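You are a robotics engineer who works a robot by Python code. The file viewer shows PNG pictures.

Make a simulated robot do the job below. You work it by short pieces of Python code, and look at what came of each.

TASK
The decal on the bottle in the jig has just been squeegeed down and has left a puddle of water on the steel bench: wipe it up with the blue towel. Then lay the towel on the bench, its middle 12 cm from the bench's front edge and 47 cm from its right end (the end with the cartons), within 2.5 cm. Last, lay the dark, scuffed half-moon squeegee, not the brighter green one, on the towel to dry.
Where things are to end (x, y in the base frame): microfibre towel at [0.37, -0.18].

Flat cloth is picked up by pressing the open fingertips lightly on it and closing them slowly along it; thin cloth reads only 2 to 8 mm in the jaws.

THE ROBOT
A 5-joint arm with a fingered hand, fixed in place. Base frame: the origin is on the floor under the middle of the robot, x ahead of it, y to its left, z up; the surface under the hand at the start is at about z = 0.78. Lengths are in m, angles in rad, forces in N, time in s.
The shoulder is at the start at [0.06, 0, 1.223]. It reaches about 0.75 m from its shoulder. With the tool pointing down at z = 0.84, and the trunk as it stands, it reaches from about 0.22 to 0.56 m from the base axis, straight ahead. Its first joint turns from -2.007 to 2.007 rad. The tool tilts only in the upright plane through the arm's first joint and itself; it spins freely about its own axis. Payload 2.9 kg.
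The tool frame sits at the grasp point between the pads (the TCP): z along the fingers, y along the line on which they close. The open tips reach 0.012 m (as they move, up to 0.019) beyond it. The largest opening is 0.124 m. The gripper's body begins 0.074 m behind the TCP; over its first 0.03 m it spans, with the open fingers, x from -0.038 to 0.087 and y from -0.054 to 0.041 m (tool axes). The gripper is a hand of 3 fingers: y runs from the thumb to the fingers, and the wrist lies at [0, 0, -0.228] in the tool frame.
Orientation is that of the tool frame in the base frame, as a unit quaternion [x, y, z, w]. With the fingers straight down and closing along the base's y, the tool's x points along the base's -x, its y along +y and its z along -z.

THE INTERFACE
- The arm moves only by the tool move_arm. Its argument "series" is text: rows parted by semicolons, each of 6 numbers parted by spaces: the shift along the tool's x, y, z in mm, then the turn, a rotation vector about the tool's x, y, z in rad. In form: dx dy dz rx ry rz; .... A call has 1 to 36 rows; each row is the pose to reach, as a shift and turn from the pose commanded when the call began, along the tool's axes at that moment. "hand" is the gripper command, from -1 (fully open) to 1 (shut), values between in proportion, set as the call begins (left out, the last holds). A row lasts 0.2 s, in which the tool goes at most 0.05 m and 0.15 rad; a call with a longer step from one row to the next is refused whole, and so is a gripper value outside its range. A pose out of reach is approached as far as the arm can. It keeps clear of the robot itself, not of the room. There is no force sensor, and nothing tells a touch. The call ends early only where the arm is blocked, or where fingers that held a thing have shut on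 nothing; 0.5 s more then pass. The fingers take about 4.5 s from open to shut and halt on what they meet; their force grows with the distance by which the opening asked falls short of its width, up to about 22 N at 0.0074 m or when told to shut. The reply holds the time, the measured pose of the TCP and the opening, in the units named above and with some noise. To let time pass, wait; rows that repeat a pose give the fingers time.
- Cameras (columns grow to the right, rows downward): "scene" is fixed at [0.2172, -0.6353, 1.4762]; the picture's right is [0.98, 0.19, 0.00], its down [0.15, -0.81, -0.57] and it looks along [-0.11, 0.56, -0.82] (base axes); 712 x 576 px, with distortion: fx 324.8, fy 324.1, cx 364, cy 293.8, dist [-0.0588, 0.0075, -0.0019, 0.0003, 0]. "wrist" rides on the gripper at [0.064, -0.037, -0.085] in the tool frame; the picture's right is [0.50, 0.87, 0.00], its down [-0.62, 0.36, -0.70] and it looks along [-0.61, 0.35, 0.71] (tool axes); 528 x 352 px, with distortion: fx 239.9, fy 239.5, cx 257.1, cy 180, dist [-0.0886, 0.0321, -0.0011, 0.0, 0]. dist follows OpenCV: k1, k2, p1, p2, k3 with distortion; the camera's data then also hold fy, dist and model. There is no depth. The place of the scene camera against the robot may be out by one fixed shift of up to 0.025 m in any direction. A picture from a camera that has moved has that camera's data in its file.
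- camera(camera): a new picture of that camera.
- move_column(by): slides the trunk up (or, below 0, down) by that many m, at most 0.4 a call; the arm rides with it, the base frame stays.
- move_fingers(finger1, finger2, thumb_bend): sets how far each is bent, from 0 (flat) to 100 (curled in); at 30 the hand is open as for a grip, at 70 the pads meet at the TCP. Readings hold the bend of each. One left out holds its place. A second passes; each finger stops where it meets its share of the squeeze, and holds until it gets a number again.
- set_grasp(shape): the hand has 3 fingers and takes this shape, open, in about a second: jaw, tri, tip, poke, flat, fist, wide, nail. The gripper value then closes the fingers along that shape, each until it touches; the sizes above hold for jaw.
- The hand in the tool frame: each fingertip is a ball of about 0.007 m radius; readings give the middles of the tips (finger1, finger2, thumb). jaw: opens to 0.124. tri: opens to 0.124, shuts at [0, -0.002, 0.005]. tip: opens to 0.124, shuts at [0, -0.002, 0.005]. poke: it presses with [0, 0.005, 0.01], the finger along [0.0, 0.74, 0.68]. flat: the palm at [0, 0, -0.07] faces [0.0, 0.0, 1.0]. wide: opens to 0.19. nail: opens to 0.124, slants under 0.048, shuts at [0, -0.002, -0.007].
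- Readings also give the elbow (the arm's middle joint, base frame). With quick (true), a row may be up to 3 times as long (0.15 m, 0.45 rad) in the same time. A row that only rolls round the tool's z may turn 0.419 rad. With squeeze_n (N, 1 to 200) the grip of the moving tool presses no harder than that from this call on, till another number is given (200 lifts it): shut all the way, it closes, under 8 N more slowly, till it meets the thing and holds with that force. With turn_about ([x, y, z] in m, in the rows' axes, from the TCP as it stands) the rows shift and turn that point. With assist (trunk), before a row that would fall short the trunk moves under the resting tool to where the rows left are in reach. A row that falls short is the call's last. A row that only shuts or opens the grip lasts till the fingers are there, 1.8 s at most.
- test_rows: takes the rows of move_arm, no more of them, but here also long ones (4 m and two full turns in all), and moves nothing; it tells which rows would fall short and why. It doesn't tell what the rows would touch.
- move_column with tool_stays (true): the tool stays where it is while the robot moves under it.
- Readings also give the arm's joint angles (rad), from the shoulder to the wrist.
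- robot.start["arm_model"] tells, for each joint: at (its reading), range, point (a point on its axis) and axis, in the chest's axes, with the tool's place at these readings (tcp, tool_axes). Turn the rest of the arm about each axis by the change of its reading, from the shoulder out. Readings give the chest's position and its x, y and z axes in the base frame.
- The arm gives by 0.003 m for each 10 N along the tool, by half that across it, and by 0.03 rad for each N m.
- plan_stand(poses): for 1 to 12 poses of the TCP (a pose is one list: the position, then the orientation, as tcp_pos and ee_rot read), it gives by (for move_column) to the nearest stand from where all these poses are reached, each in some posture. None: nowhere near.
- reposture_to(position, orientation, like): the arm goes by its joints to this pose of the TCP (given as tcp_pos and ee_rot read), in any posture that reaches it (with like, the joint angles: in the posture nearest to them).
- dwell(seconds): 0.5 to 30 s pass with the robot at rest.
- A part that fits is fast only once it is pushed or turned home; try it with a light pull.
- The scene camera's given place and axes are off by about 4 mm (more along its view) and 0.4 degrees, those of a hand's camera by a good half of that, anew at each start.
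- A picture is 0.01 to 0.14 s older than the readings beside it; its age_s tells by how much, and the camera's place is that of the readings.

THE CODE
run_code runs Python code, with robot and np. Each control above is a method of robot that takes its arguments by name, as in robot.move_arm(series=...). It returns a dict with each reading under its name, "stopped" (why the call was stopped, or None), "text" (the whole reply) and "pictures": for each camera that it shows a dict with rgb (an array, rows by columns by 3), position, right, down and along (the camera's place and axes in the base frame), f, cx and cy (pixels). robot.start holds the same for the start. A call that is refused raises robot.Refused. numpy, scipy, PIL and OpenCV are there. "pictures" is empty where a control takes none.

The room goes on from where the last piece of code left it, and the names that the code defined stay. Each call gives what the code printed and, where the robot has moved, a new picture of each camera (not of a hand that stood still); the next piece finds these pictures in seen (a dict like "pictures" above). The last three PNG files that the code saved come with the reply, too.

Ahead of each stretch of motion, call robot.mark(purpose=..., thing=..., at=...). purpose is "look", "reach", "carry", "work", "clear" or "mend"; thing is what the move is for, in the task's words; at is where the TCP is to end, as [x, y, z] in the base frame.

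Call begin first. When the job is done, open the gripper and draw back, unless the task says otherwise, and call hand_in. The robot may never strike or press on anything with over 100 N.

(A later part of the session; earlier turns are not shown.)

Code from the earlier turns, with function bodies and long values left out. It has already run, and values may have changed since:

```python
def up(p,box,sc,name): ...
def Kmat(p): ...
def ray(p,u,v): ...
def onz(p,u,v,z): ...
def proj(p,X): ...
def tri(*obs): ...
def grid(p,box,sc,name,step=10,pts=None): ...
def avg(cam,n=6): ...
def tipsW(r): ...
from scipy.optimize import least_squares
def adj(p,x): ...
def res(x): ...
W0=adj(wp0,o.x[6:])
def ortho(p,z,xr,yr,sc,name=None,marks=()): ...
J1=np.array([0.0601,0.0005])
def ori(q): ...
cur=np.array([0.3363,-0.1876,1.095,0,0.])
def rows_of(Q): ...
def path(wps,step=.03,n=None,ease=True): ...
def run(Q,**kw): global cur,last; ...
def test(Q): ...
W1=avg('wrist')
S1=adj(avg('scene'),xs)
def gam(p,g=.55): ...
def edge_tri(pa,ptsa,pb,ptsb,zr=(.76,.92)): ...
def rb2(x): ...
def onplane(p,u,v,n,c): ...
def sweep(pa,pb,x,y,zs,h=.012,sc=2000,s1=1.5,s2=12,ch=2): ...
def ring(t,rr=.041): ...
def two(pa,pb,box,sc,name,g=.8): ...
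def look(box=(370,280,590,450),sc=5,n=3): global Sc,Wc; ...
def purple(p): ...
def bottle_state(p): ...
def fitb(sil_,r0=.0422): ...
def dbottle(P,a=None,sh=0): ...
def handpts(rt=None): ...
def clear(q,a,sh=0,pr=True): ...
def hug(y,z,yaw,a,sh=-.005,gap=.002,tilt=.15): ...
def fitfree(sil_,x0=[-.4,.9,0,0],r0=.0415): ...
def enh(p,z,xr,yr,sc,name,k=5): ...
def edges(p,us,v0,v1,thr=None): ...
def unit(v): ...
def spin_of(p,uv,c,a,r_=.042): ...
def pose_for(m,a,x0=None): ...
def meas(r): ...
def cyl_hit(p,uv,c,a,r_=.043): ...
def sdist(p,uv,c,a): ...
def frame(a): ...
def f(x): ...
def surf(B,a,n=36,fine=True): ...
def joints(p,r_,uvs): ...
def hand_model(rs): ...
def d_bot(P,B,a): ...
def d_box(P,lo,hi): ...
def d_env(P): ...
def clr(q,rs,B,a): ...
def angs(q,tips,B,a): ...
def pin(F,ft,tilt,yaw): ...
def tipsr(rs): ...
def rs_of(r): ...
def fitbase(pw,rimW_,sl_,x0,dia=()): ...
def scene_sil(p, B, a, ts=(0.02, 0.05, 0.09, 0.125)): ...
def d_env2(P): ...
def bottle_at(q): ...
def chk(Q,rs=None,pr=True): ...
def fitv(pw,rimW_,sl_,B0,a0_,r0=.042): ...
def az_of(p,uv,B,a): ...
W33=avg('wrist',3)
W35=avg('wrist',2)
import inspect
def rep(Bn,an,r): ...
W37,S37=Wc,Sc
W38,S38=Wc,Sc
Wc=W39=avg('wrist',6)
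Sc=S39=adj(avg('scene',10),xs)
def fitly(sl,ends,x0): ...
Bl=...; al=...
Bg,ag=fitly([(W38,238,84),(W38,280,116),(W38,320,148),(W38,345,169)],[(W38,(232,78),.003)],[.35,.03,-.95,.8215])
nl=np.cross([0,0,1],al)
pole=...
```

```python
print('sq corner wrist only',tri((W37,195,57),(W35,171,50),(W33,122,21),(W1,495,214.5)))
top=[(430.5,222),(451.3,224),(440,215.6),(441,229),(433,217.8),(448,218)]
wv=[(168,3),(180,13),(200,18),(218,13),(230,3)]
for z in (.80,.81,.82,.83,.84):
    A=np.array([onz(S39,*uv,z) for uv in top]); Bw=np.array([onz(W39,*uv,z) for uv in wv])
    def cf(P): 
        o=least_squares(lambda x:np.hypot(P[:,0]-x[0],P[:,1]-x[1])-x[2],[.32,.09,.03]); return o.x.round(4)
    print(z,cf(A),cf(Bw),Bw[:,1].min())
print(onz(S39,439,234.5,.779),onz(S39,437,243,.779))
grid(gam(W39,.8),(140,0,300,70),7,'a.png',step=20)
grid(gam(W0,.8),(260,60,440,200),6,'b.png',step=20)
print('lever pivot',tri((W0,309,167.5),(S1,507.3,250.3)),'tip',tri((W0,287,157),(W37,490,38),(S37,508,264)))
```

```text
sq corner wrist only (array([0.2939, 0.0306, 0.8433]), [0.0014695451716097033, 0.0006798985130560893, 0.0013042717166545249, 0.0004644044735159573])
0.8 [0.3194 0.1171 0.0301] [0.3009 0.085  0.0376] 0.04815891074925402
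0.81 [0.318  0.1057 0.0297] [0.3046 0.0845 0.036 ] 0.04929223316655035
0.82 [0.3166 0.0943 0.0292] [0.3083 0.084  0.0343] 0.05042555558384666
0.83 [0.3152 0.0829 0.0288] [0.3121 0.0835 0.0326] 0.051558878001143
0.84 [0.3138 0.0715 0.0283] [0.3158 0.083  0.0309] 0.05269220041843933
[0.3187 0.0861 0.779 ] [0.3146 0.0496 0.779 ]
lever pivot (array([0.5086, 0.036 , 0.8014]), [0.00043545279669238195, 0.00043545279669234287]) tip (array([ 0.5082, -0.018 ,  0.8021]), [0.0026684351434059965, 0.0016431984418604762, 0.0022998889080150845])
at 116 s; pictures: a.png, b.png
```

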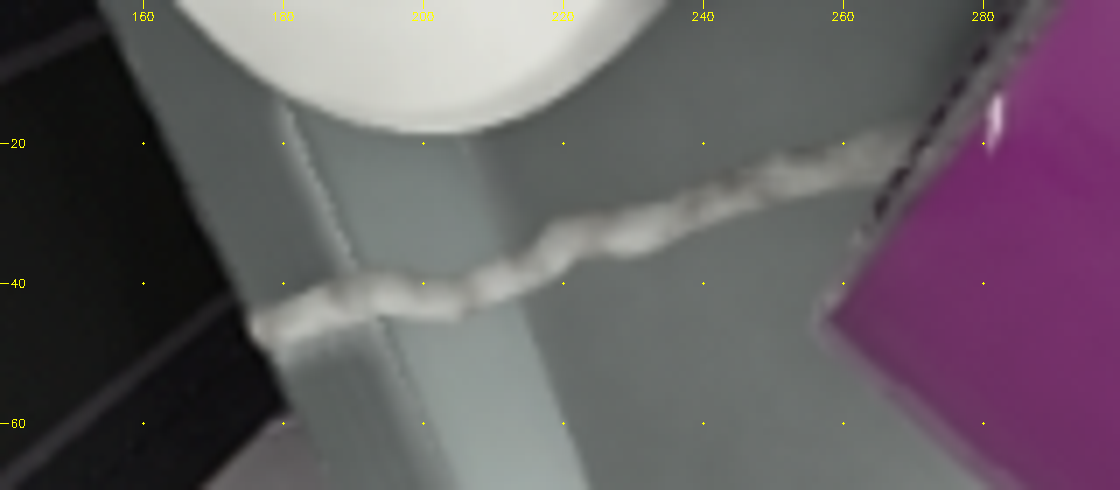

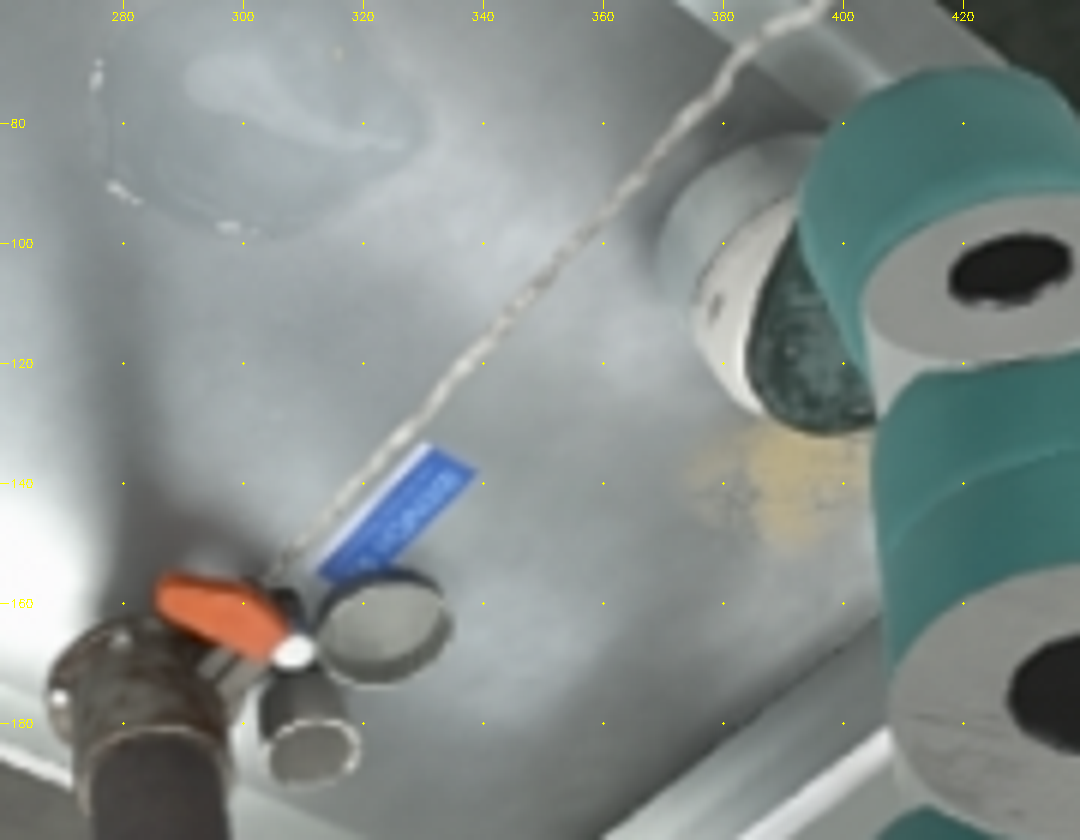

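```python
def d_cyl(P,c,r_,zt):
    a=np.hypot(P[:,0]-c[0],P[:,1]-c[1])-r_; b=P[:,2]-zt
    return np.hypot(np.maximum(a,0),np.maximum(b,0))+np.minimum(np.maximum(a,b),0)
OBS={'jar':lambda P:d_cyl(P,(.315,.08),.033,.838),'lever':lambda P:d_box(P,[.497,-.02,.78],[.52,.045,.805]),'lid':lambda P:d_cyl(P,(.511,.072),.024,.792),
     'pole':lambda P:np.minimum(d_cyl(P,(.565,.012),.025,2),d_cyl(P,(.565,.012),.036,.79)),'bench':lambda P:P[:,2]-.779,
     'towel':lambda P:np.minimum(d_box(P,[.31,-.28,.78],[.428,-.092,.796]),d_box(P,[.305,-.15,.78],[.365,-.10,.812])),'sq':lambda P:d_box(P,[.43,.088,.78],[.486,.168,.785]),
     'tub':lambda P:d_box(P,[.33,.17,.78],[.58,.6,.87])}
def clear(Q,rs,held=None,B=None,a=None):
    res={}
    for q in Q:
        R=ori(q); items=[(n,R.apply(P)+q[:3],rr) for n,(P,rr) in hand_model(rs).items()]
        if held is not None: items.append(('BOT',surf(R.apply(held[0])+q[:3],R.apply(held[1]),24),0))
        for n,X,rr in items:
            for k,f in OBS.items():
                d=f(X).min()-rr; res[(n,k)]=min(res.get((n,k),9),d)
            if B is not None: res[(n,'bottle')]=min(res.get((n,'bottle'),9),d_bot(X,B,a).min()-rr)
    out={k:round(1000*v,1) for k,v in res.items() if v<.02}; print(out); return res
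azb=np.arctan2(al[1],al[0]); C=Bl+.087*al; C[2]=.8215
G1=pin(C,np.array([0,-.018,.002]),0,azb); print(G1)
clear([G1],[.078]*3,B=Bl,a=al)
pre=G1+np.array([0,0,.062,0,0])
Q=path([(cur+pre)/2+np.array([0,0,.01,0,0]),pre],n=14)
res=clear(Q,[.078]*3,B=Bl,a=al); assert min(res.values())>.008
test(Q)
robot.mark(purpose='mend',thing='bottle',at=list(G1[:3]))
r40=run(Q,hand=-.5)
look(box=(400,170,580,320),sc=5,n=4); W40,S40=Wc,Sc
grid(gam(Wc,.7),(0,0,528,352),2.2,'a.png',step=40,pts=surf(Bl,al,24,False))
```

```text
[ 0.4352 -0.0059  0.8235  0.     -0.9249]
{('f1', 'bottle'): np.float64(6.9), ('f2', 'lever'): np.float64(17.3), ('f2', 'bottle'): np.float64(6.9), ('th', 'bottle'): np.float64(9.5)}
{}
every row is in reach
fingertips at the last pose, as now bent (base frame): [[0.427, 0.059, 0.881], [0.491, -0.029, 0.881], [0.409, -0.025, 0.884]]
stopped None t 119.0 cmd [ 0.4352 -0.0059  0.8855  0.     -0.9249] tcp [0.4346, -0.0054, 0.886] err [-0.0006  0.0005  0.0005] rot err [0.     0.     0.0003] open 0.1401 bend [21.0, 21.0, 14.0] 
 tips [[0.0661, 0.0393, -0.0015], [-0.0672, 0.0392, -0.0002], [-0.0003, -0.0785, -0.0003]] j [0.017, 1.115, 0.0, 1.74, 0.0, 0.286, -0.663]
at 119 s; pictures: scene, wrist, b.png, a.png
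```

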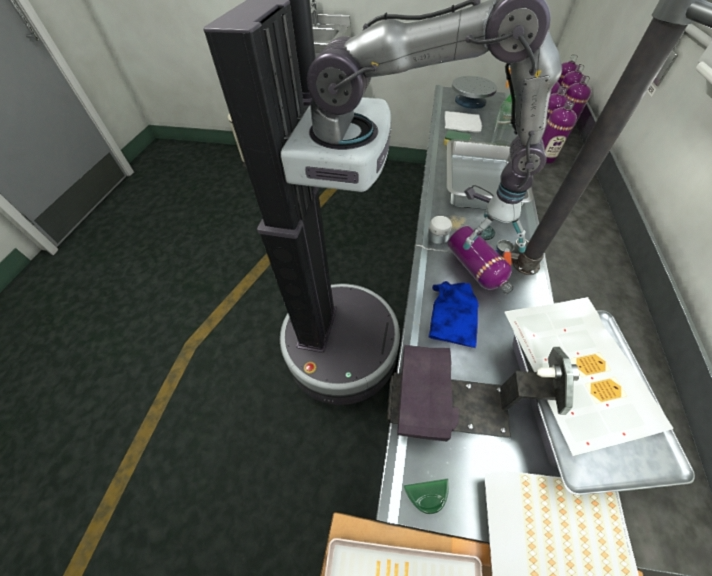

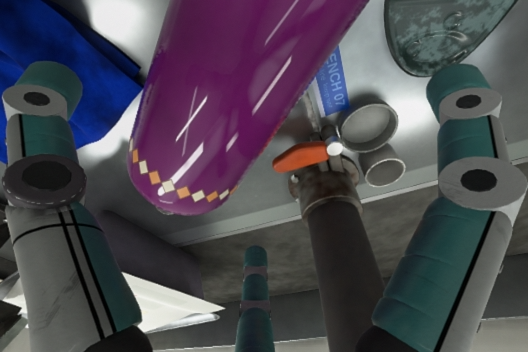

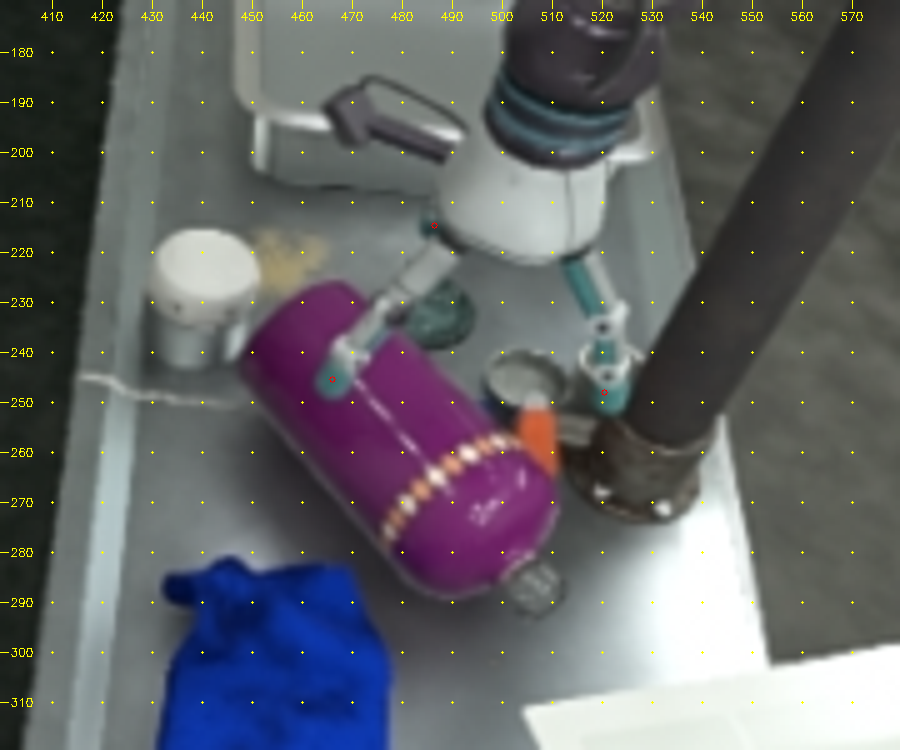

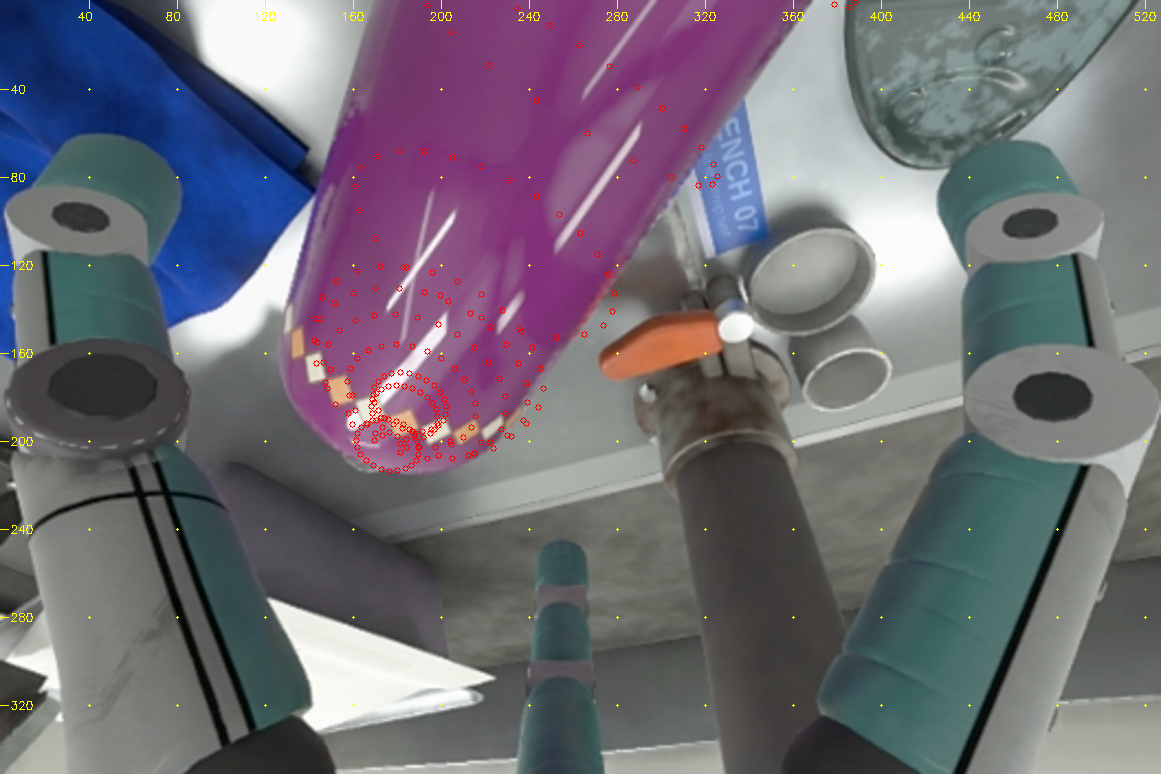

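```python
slW=[(W40,171,3),(W40,157,47),(W40,141,97),(W40,130,138),(W40,367,2),(W40,332,48),(W40,290,106),(W40,250,166)]
B2,a2=fitly(slW,[(S40,(507,288),.207)],[.37,.05,-.95,.8215])
nl=np.cross([0,0,1],al); print('lateral',(B2+.087*a2-Bl)@nl,'axial',(B2-Bl)@al)
two(S39,S40,(430,210,540,305),5,'a.png')
grid(S40,(430,210,550,310),9,'b.png',pts=surf(B2,a2,24,False))
for p_,uv,B_,a_ in [(W39,(400,155),Bl,al),(W39,(459,114),Bl,al),(W40,(154,177),B2,a2),(W40,(184,191),B2,a2)]:
    print('band t',(cyl_hit(p_,uv,B_,a_,.0425)-B_)@a_)
```

```text
[0.3634 0.0467 0.8218] -53.15519330347741 [ 0.4917 -0.1246  0.8218] [-1.1 -0.5  0.8  1.3 -0.3 -0.7 -0.4  2.   0.   0.3]
lateral -0.007908747302263845 axial 0.0018271704003058422
band t 0.14715105576769236
band t 0.1451083877916719
band t 0.145994852319191
band t 0.14501025663313355
at 119 s; pictures: a.png, b.png
```

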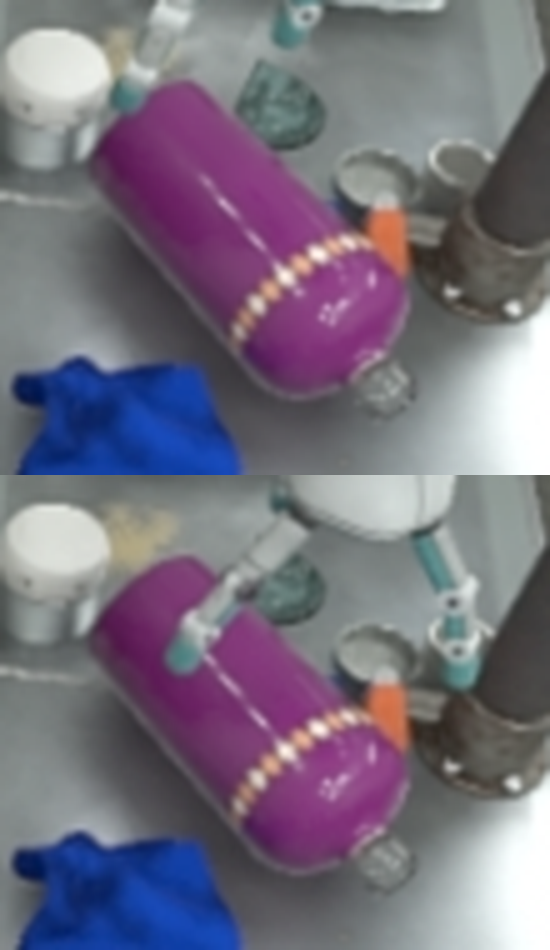

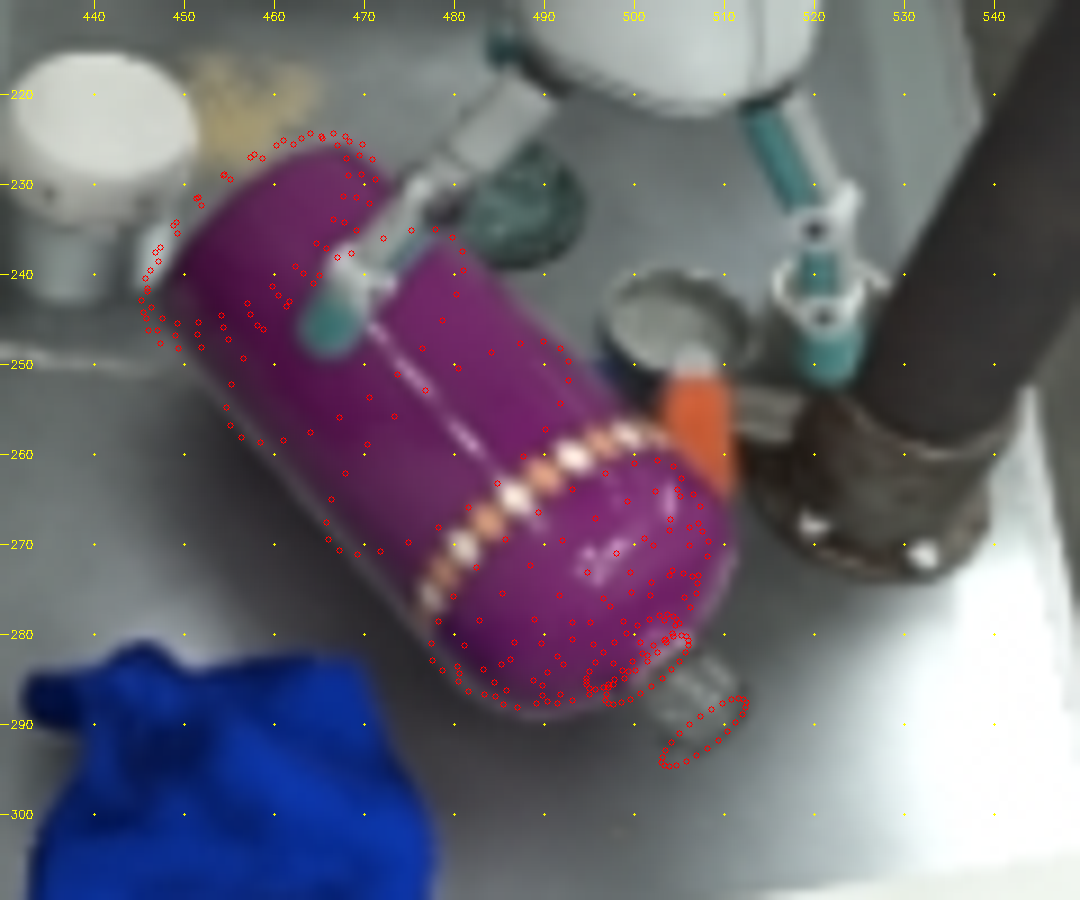

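```python
Bm=(Bl+B2)/2; Bm[2]=.8215; am=unit(al+a2); azb=np.arctan2(am[1],am[0]); C=Bm+.087*am
G1=pin(C,np.array([0,-.0175,.001]),0,azb); print(G1)
Q=path([G1],n=6); res=clear(Q,[.078]*3,B=Bm,a=am); assert min(res.values())>.004
robot.mark(purpose='mend',thing='bottle',at=list(G1[:3]))
run(Q)
r41=run(np.array([cur]),hand=1)
look(box=(400,170,580,320),sc=5,n=4); W41,S41=Wc,Sc
grid(gam(Wc,.7),(0,0,528,352),2.2,'a.png',step=40,pts=np.r_[surf(Bm,am,24,False),tipsW(r41)])
```

```text
[ 0.4322 -0.0093  0.8225  0.     -0.9263]
{('f1', 'bottle'): np.float64(6.4), ('f2', 'lever'): np.float64(19.1), ('f2', 'bottle'): np.float64(6.4), ('th', 'bottle'): np.float64(10.0)}
stopped None t 120.7 cmd [ 0.4322 -0.0093  0.8225  0.     -0.9263] tcp [0.4334, -0.0108, 0.8233] err [ 0.0012 -0.0015  0.0008] rot err [ 0.      0.     -0.0001] open 0.1401 bend [21.0, 21.0, 14.0] 
 tips [[0.0661, 0.0393, -0.0015], [-0.0672, 0.0392, -0.0002], [-0.0003, -0.0785, -0.0003]] j [0.028, 1.311, 0.0, 1.62, 0.0, 0.211, -0.672]
stopped None t 123.6 cmd [ 0.4322 -0.0093  0.8225  0.     -0.9263] tcp [0.4334, -0.0094, 0.8245] err [ 0.0012 -0.0001  0.002 ] rot err [-0.0009 -0.0018 -0.0001] open 0.0991 bend [43.0, 43.0, 35.0] 
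 tips [[0.0422, 0.0242, 0.006], [-0.042, 0.0249, 0.0066], [0.0001, -0.0666, 0.0035]] j [0.026, 1.311, 0.0, 1.621, 0.0, 0.208, -0.67]
at 124 s; pictures: scene, wrist, b.png, a.png
```

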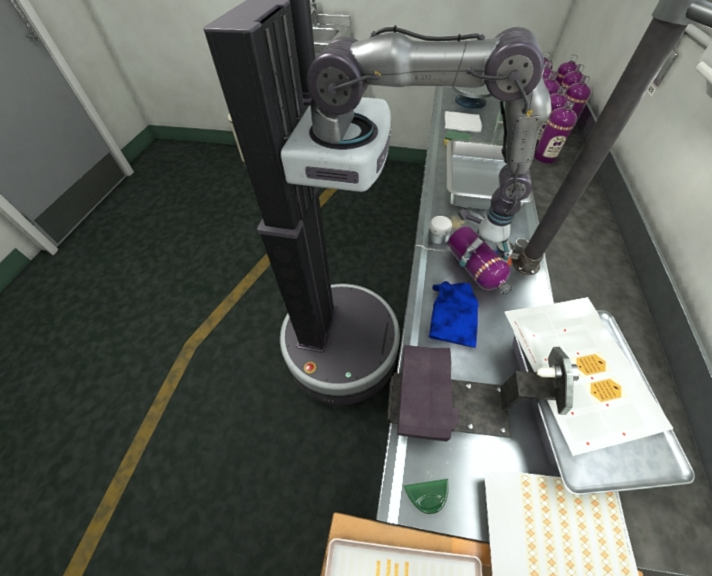

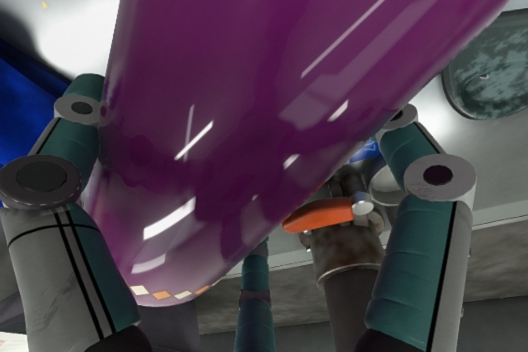

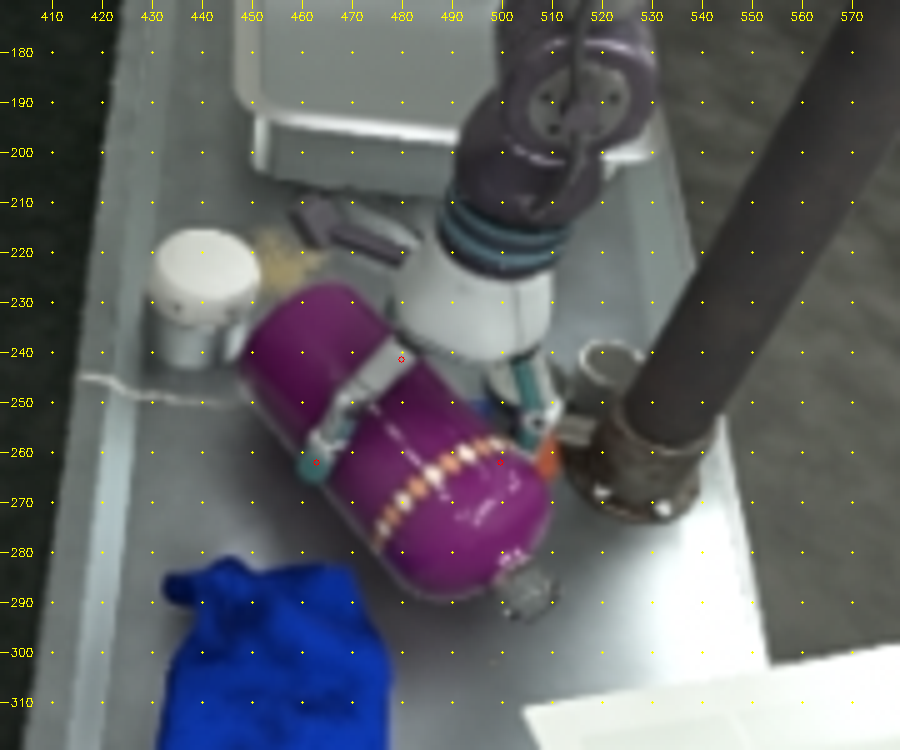

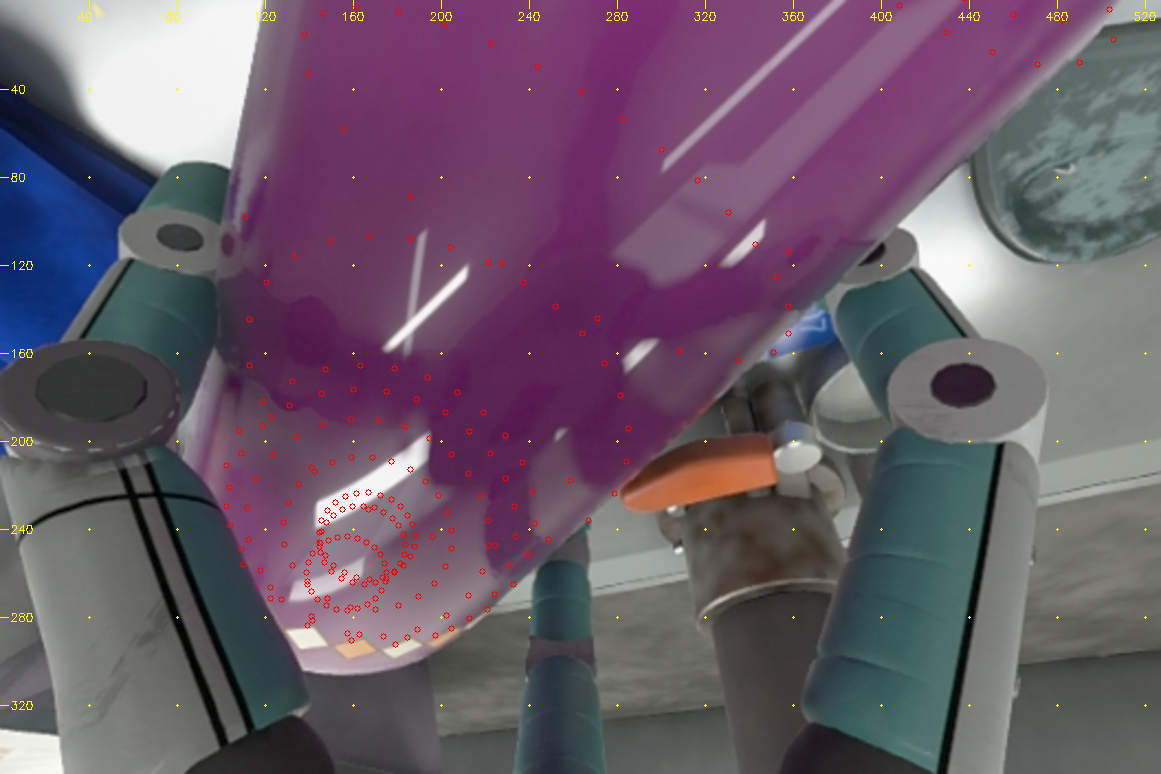

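```python
def fith(p,r,sl,band,rb=.0425):
    P,R=meas(r)
    def un(x): return R.apply([x[4],x[0],x[1]])+P,R.apply(unit([-1,x[2],x[3]]))
    def f(x):
        B,a=un(x); return [(sdist(p_,(u,v),B,a)-rb)/.001 for p_,u,v in sl]+[((cyl_hit(p,uv,B,a,rb)-B)@a-.1455)/.002 for uv in band]+[x[2]/.03,x[3]/.03]
    o=least_squares(f,[-.02,0,0,0,.087]); B,a=un(o.x); bt=R.inv().apply(B-P); a_t=R.inv().apply(a)
    print('B',B,'a',a,'Bt',bt,'at',a_t,'Ct',bt+.087*a_t,o.fun.round(1)); return B,a,bt,a_t
B3,a3,bt3,at3=fith(W41,r41,[(W41,119,3),(W41,110,50),(W41,85,195),(W41,505,5),(W41,440,72),(W41,370,139),(W41,320,185),(W41,245,258)],[(139,290),(160,294),(183,294)])
print(angs(cur,np.array(r41['fingertips']),B3,a3),d_bot(tipsW(r41),B3,a3))
two(S40,S41,(430,210,540,305),5,'a.png')
```

```text
B [0.3604 0.0516 0.8227] a [ 0.5876 -0.8082  0.0403] Bt [ 0.0926 -0.0217  0.0016] at [-0.9991 -0.0157 -0.0385] Ct [ 0.0057 -0.0231 -0.0018] [-0.4 -0.3  0.6 -0.6  0.3  0.2 -0.3  0.6  0.4 -0.2 -0.2 -0.5 -1.3]
[(49, 100), (133, 104), (92, -100)] [0.0046 0.0073 0.0013]
at 124 s; pictures: a.png
```

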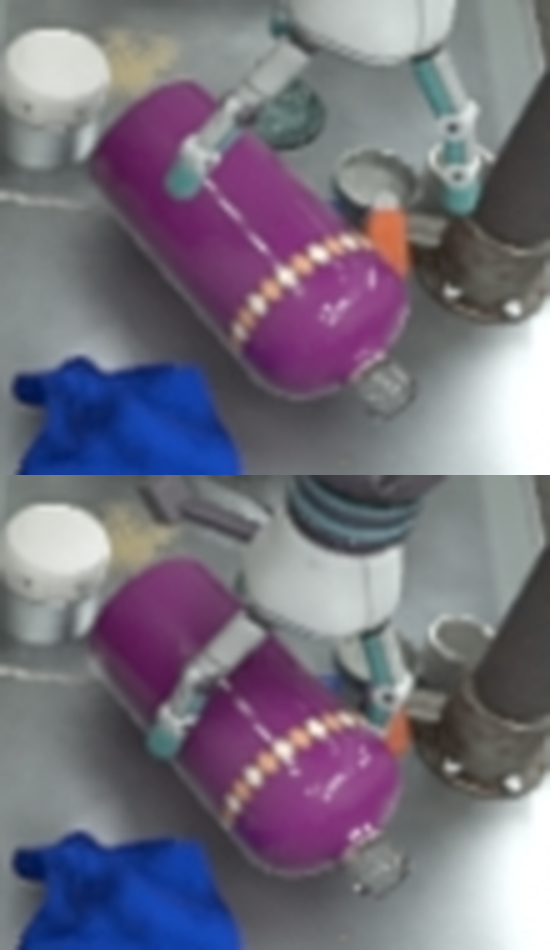

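```python
def sm(x): x=np.clip(x,0,1); return x*x*(3-2*x)
Ct=np.array([.004,-.021,.002]); held=(Ct+np.array([.087,0,0]),np.array([-1.,0,0]))
C0=ori(cur).apply(Ct)+cur[:3]; Cs=np.array([.405,-.008,.8215])
def tang(C,Ct,t):
    yaw=-1.6
    for i in range(6): q=pin(C,Ct,t,yaw); yaw=np.arctan2(q[1]-J1[1],q[0]-J1[0])-np.pi/2
    return q
qe=tang(Cs,Ct,.63); print(C0,qe)
n=14; Q=[]
for s in np.arange(1,n+1)/n:
    Cc=C0+(Cs-C0)*sm(s/.6)+np.array([0,0,.008*min(sm(s/.12),sm((1-s)/.2))])
    Q.append(pin(Cc,Ct,.63*sm((s-.3)/.65),cur[4]+(qe[4]-cur[4])*sm((s-.04)/.52)))
Q=np.array(Q); print(np.abs(np.diff(Q,axis=0)).max(0))
res=clear(Q[1:-1],rs_of(r41),held=held); clear(Q[-1:],[.0735]*3)
test(Q)
```

```text
[ 0.413  -0.0187  0.8205] [ 0.4206 -0.0126  0.8355  0.63   -1.607 ]
[0.0016 0.0011 0.0036 0.1031 0.1384]
{('th', 'bench'): np.float64(8.1), ('BOT', 'jar'): np.float64(5.8), ('BOT', 'bench'): np.float64(2.3), ('BOT', 'towel'): np.float64(-1.4), ('BOT', 'sq'): np.float64(12.3)}
{('th', 'bench'): np.float64(3.7)}
every row is in reach
fingertips at the last pose, as now bent (base frame): [[0.445, 0.029, 0.846], [0.442, -0.055, 0.846], [0.368, -0.01, 0.794]]
at 124 s; pictures: scene, wrist
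```

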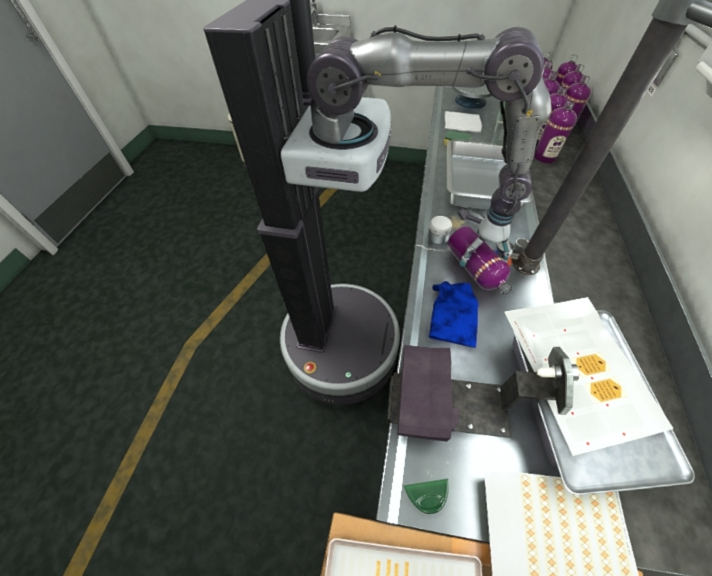

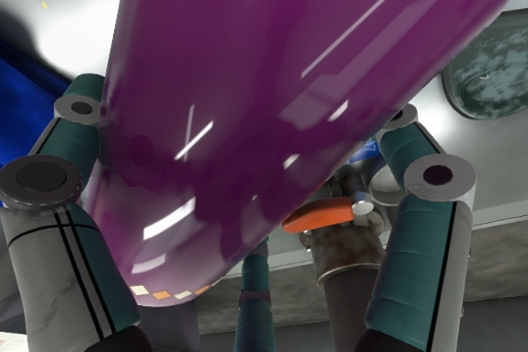

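```python
Cs=np.array([.405,-.005,.8215]); qe=tang(Cs,Ct,.63)
n=15; Q=[]
for s in np.arange(1,n+1)/n:
    Cc=C0+(Cs-C0)*sm(s/.5)+np.array([0,0,.014*min(sm(s/.16),sm((1-s)/.3))])
    Q.append(pin(Cc,Ct,.63*sm((s-.32)/.6),cur[4]+(qe[4]-cur[4])*sm((s-.07)/.5)))
Q=np.array(Q); print(np.abs(np.diff(Q,axis=0)).max(0))
res=clear(Q[1:-1],rs_of(r41),held=held); assert min(res.values())>0
robot.mark(purpose='mend',thing='bottle',at=list(qe[:3]))
r42=run(Q)
look(box=(400,190,560,320),sc=6,n=4); W42,S42=Wc,Sc
Bs,a_s=ori(cur).apply(held[0])+cur[:3],ori(cur).apply(held[1])
grid(Sc,(400,190,560,320),6,'b.png',pts=np.r_[surf(Bs,a_s,12,False),tipsW(r42)])
```

```text
[0.0012 0.0012 0.0078 0.1044 0.1327]
{('th', 'bench'): np.float64(7.5), ('BOT', 'jar'): np.float64(1.7), ('BOT', 'bench'): np.float64(1.8), ('BOT', 'towel'): np.float64(-1.2), ('BOT', 'sq'): np.float64(9.5)}
Traceback (most recent call last):
  File "code96", line 7, in <module>
    res=clear(Q[1:-1],rs_of(r41),held=held); assert min(res.values())>0
                                                    ^^^^^^^^^^^^^^^^^^^
AssertionError
at 124 s; pictures: none, as the robot has not moved
```

```python
Cs=np.array([.405,-.002,.8215]); qe=tang(Cs,Ct,.63)
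n=15; Q=[]
for s in np.arange(1,n+1)/n:
    Cc=C0+(Cs-C0)*sm((s-.22)/.5)+np.array([0,0,.012*min(sm(s/.16),sm((1-s)/.3))])
    Q.append(pin(Cc,Ct,.63*sm((s-.32)/.6),cur[4]+(qe[4]-cur[4])*sm((s-.05)/.5)))
Q=np.array(Q); print(np.abs(np.diff(Q,axis=0)).max(0))
res=clear(Q[1:-1],rs_of(r41),held=held); assert min(res.values())>0
robot.mark(purpose='mend',thing='bottle',at=list(qe[:3]))
r42=run(Q)
look(box=(400,190,560,320),sc=6,n=4); W42,S42=Wc,Sc
Bs,a_s=ori(cur).apply(held[0])+cur[:3],ori(cur).apply(held[1])
grid(Sc,(400,190,560,320),6,'b.png',pts=np.r_[surf(Bs,a_s,12,False),tipsW(r42)])
```

```text
[0.0022 0.0028 0.0066 0.1044 0.1319]
{('th', 'bench'): np.float64(7.2), ('BOT', 'jar'): np.float64(11.0), ('BOT', 'bench'): np.float64(1.5), ('BOT', 'towel'): np.float64(-1.0), ('BOT', 'sq'): np.float64(6.9)}
Traceback (most recent call last):
  File "code97", line 7, in <module>
    res=clear(Q[1:-1],rs_of(r41),held=held); assert min(res.values())>0
                                                    ^^^^^^^^^^^^^^^^^^^
AssertionError
at 124 s; pictures: none, as the robot has not moved
```

```python
print([round(1000*OBS['towel'](surf(ori(q).apply(held[0])+q[:3],ori(q).apply(held[1]),24)).min(),1) for q in Q])
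print(onz(W40,142,85,.785),onz(W40,139,68,.785),onz(W40,100,136,.785))
OBS['towel']=lambda P:np.min([d_box(P,[.31,-.28,.78],[.413,-.09,.794]),d_box(P,[.31,-.28,.78],[.43,-.12,.796]),d_box(P,[.305,-.15,.78],[.365,-.10,.812])],0)
res=clear(Q[1:-1],rs_of(r41),held=held); assert min(res.values())>0
robot.mark(purpose='mend',thing='bottle',at=list(qe[:3]))
r42=run(Q)
look(box=(400,190,560,320),sc=6,n=4); W42,S42=Wc,Sc
Bs,a_s=ori(cur).apply(held[0])+cur[:3],ori(cur).apply(held[1])
grid(Sc,(400,190,560,320),6,'b.png',pts=np.r_[surf(Bs,a_s,12,False),tipsW(r42)])
```

```text
[np.float64(2.8), np.float64(6.2), np.float64(2.3), np.float64(1.0), np.float64(-1.0), np.float64(0.2), np.float64(0.6), np.float64(2.2), np.float64(4.7), np.float64(6.0), np.float64(6.2), np.float64(5.1), np.float64(2.2), np.float64(0.9), np.float64(-0.5)]
[ 0.4005 -0.0924  0.785 ] [ 0.3889 -0.0855  0.785 ] [ 0.4224 -0.164   0.785 ]
{('th', 'bench'): np.float64(7.2), ('BOT', 'jar'): np.float64(11.0), ('BOT', 'bench'): np.float64(1.5), ('BOT', 'towel'): np.float64(0.5), ('BOT', 'sq'): np.float64(6.9)}
stopped None t 127.1 cmd [ 0.4207 -0.0063  0.8355  0.63   -1.5896] tcp [0.4206, -0.0075, 0.8383] err [-0.0001 -0.0012  0.0028] rot err [-0.005   0.0049  0.0023] open 0.0946 bend [45.0, 45.0, 35.0] 
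 tips [[0.0392, 0.023, 0.0065], [-0.0383, 0.0221, 0.0061], [0.0006, -0.069, 0.0023]] j [0.023, 1.4, 0.0, 2.194, 0.0, -1.079, -0.005]
at 127 s; pictures: scene, wrist, a.png, b.png
```

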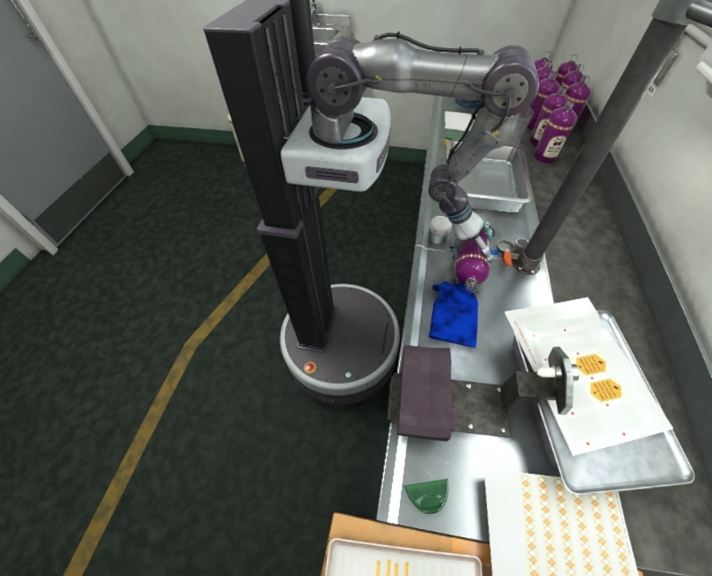

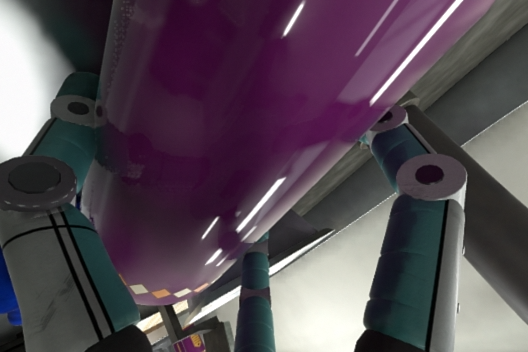

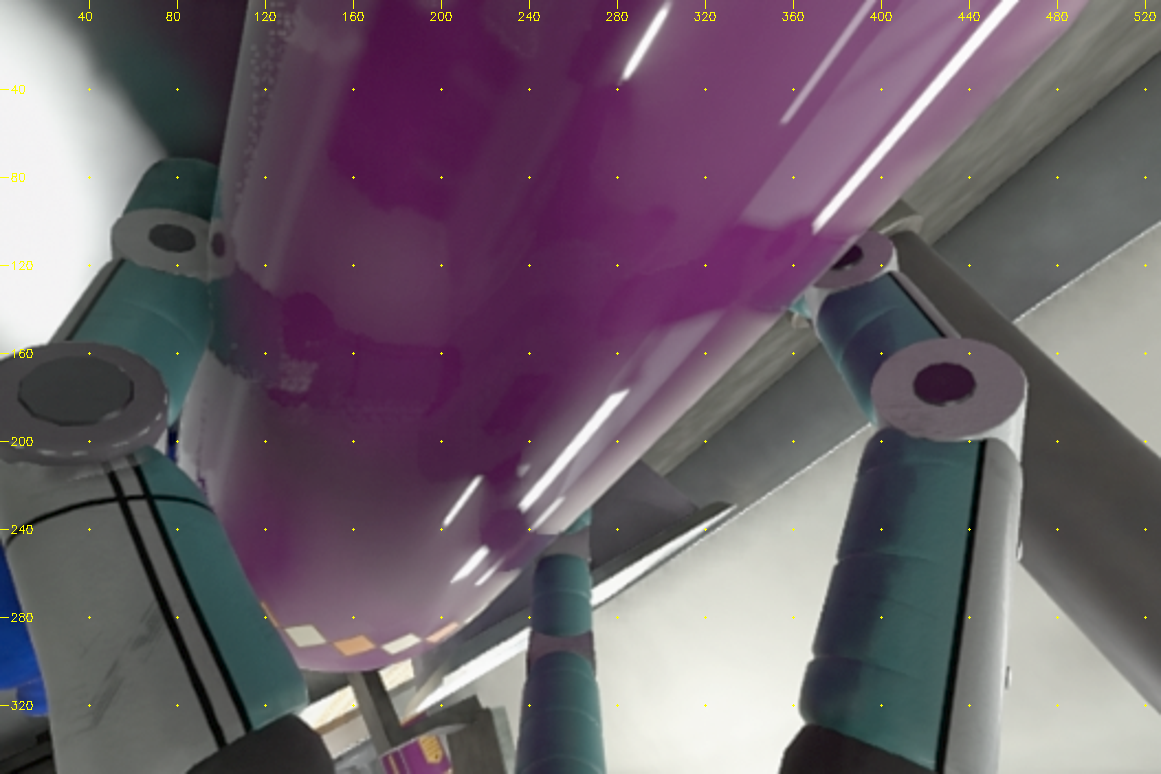

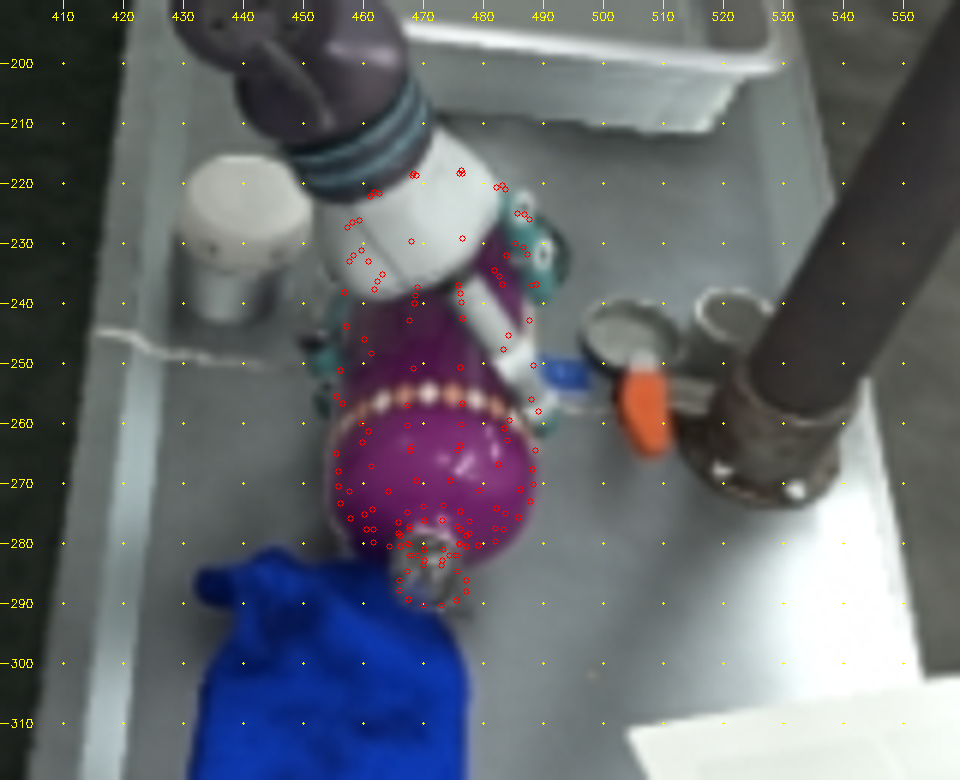

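```python
Cs=np.array([.4037,-.003,.8215])
robot.mark(purpose='mend',thing='bottle',at=list(tang(Cs,np.array([.002,-.0185,.002]),-.28)[:3]))
Q=path([cur+np.array([0,0,.003,0,0])],n=4)
r43=run(Q,hand=-.45)
look(box=(400,190,560,320),sc=6,n=2); W43,S43=Wc,Sc
two(S42,S43,(430,210,540,305),5,'b.png')
```

```text
stopped None t 129.2 cmd [ 0.4207 -0.0063  0.8385  0.63   -1.5896] tcp [0.4192, -0.005, 0.8387] err [-0.0015  0.0013  0.0002] rot err [-0.0028 -0.0027  0.0001] open 0.1378 bend [23.0, 23.0, 13.0] 
 tips [[0.0661, 0.0376, 0.0013], [-0.065, 0.0379, 0.001], [-0.0003, -0.0762, 0.0009]] j [0.019, 1.401, 0.0, 2.199, 0.0, -1.091, -0.002]
at 129 s; pictures: scene, wrist, a.png, b.png
```

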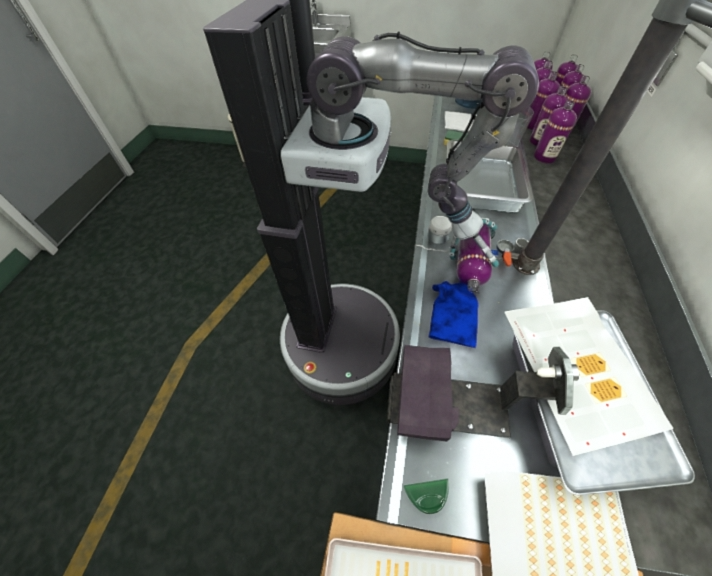

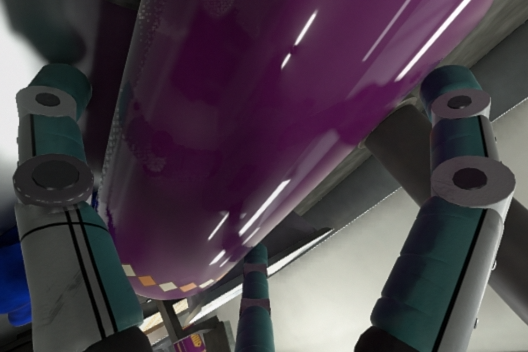

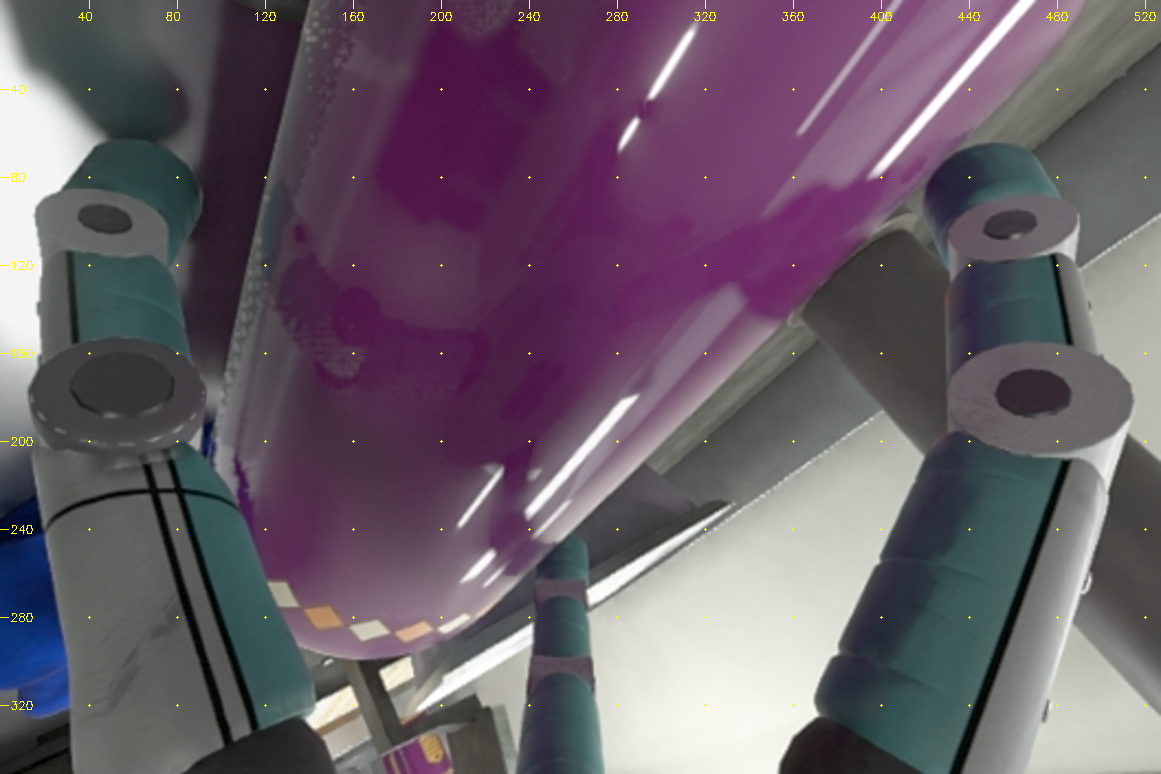

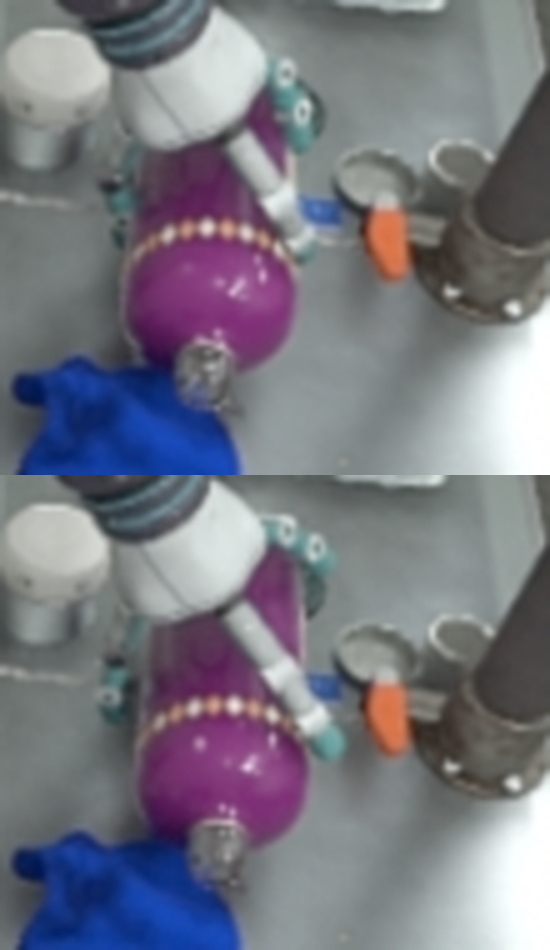

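```python
Wn=avg('wrist',3); print(np.abs(Wn['rgb'].astype(int)-W43['rgb']).mean())
B3,a3,bt3,at3=fith(W43,r43,[(W43,139,3),(W43,122,80),(W43,100,185),(W43,492,3),(W43,440,60),(W43,360,142),(W43,300,196),(W43,235,264)],[(146,280),(167,286),(187,286)])
_=fith(W42,r42,[(W42,112,3),(W42,100,70),(W42,83,185),(W42,493,3),(W42,440,61),(W42,350,149),(W42,300,198),(W42,235,262)],[(138,289),(160,293),(183,292)])
Cs=np.array([.4105,-.002,.8215]); Co=np.array([.002,-.0185,.002])
qe=tang(Cs,Co,-.27); n=9; Q=[]
c0=ori(cur).apply(Co)+cur[:3]
for s in np.arange(1,n+1)/n:
    u=.6*s+.4*sm(s); Q.append(pin(c0+(Cs-c0)*sm(s/.3),Co,.63+(-.27-.63)*u,cur[4]+(qe[4]-cur[4])*u))
Q=np.array(Q); print(c0,qe,np.abs(np.diff(Q,axis=0)).max(0))
res=clear(Q,[.076]*3,B=Cs+[0,.087,0],a=np.array([0,-1.,0]))
w=ori(qe).apply([0,0,-.228])+qe[:3]; print('wrist',w,'to pole',np.hypot(w[0]-.565,w[1]-.012)-.025)
```

```text
3.8302664428374658
B [0.4091 0.0822 0.8206] a [-0.0425 -0.9986  0.0307] Bt [ 0.087  -0.02    0.0074] at [-0.9993 -0.0026 -0.0365] Ct [ 0.0001 -0.0202  0.0043] [-0.4 -0.3  0.6 -0.7  0.3  0.6 -0.8  0.7  0.1  0.2 -0.3 -0.1 -1.2]
B [0.4027 0.0857 0.8223] a [-0.0441 -0.9986  0.028 ] Bt [ 0.093  -0.0249  0.0012] at [-0.9994 -0.009  -0.0347] Ct [ 0.0061 -0.0256 -0.0018] [-0.5 -0.1  0.6 -0.6  0.3  0.  -0.   0.5  0.3 -0.1 -0.2 -0.3 -1.2]
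[ 0.407 -0.004  0.826] [ 0.4288 -0.0042  0.8185 -0.27   -1.5836] [0.0028 0.0011 0.0038 0.1198 0.0008]
{('body', 'pole'): np.float64(-0.3), ('f1', 'lid'): np.float64(19.6), ('f1', 'bottle'): np.float64(7.2), ('f2', 'bottle'): np.float64(5.3), ('th', 'bench'): np.float64(8.5), ('th', 'bottle'): np.float64(7.2)}
wrist [ 0.4896 -0.005   1.0382] to pole 0.052251694231974476
at 129 s; pictures: none, as the robot has not moved
```

```python
p,R=meas(r41); w=R.apply([0,0,-.228])+p
pts=np.array([w+[rr*np.cos(a),dy,rr*np.sin(a)] for rr in(.037,) for dy in(-.045,.045) for a in np.linspace(0,6.28,24)]+[w])
grid(S41,(460,100,580,250),6,'a.png',pts=pts)
print('pole base',tri((W40,326,170),(S40,526,263)), [sdist(W40,uv,np.array([.565,.012,0]),np.array([0,0,1.])) for uv in[(311,230),(325,345),(362,220),(384,290)]], [sdist(W0,uv,np.array([.565,.012,0]),np.array([0,0,1.])) for uv in[(276,200),(298,200),(284,340),(319,340)]])
```

```text
pole base (array([0.5688, 0.0246, 0.7699]), [0.003844433190201479, 0.0038444331902015715]) [np.float64(0.0177578487562964), np.float64(0.021755130533562077), np.float64(0.02916525592289764), np.float64(0.02722237385299495)] [np.float64(0.02145439064164343), np.float64(0.022767389854005345), np.float64(0.02319378444570442), np.float64(0.023241064174806564)]
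at 129 s; pictures: a.png
```

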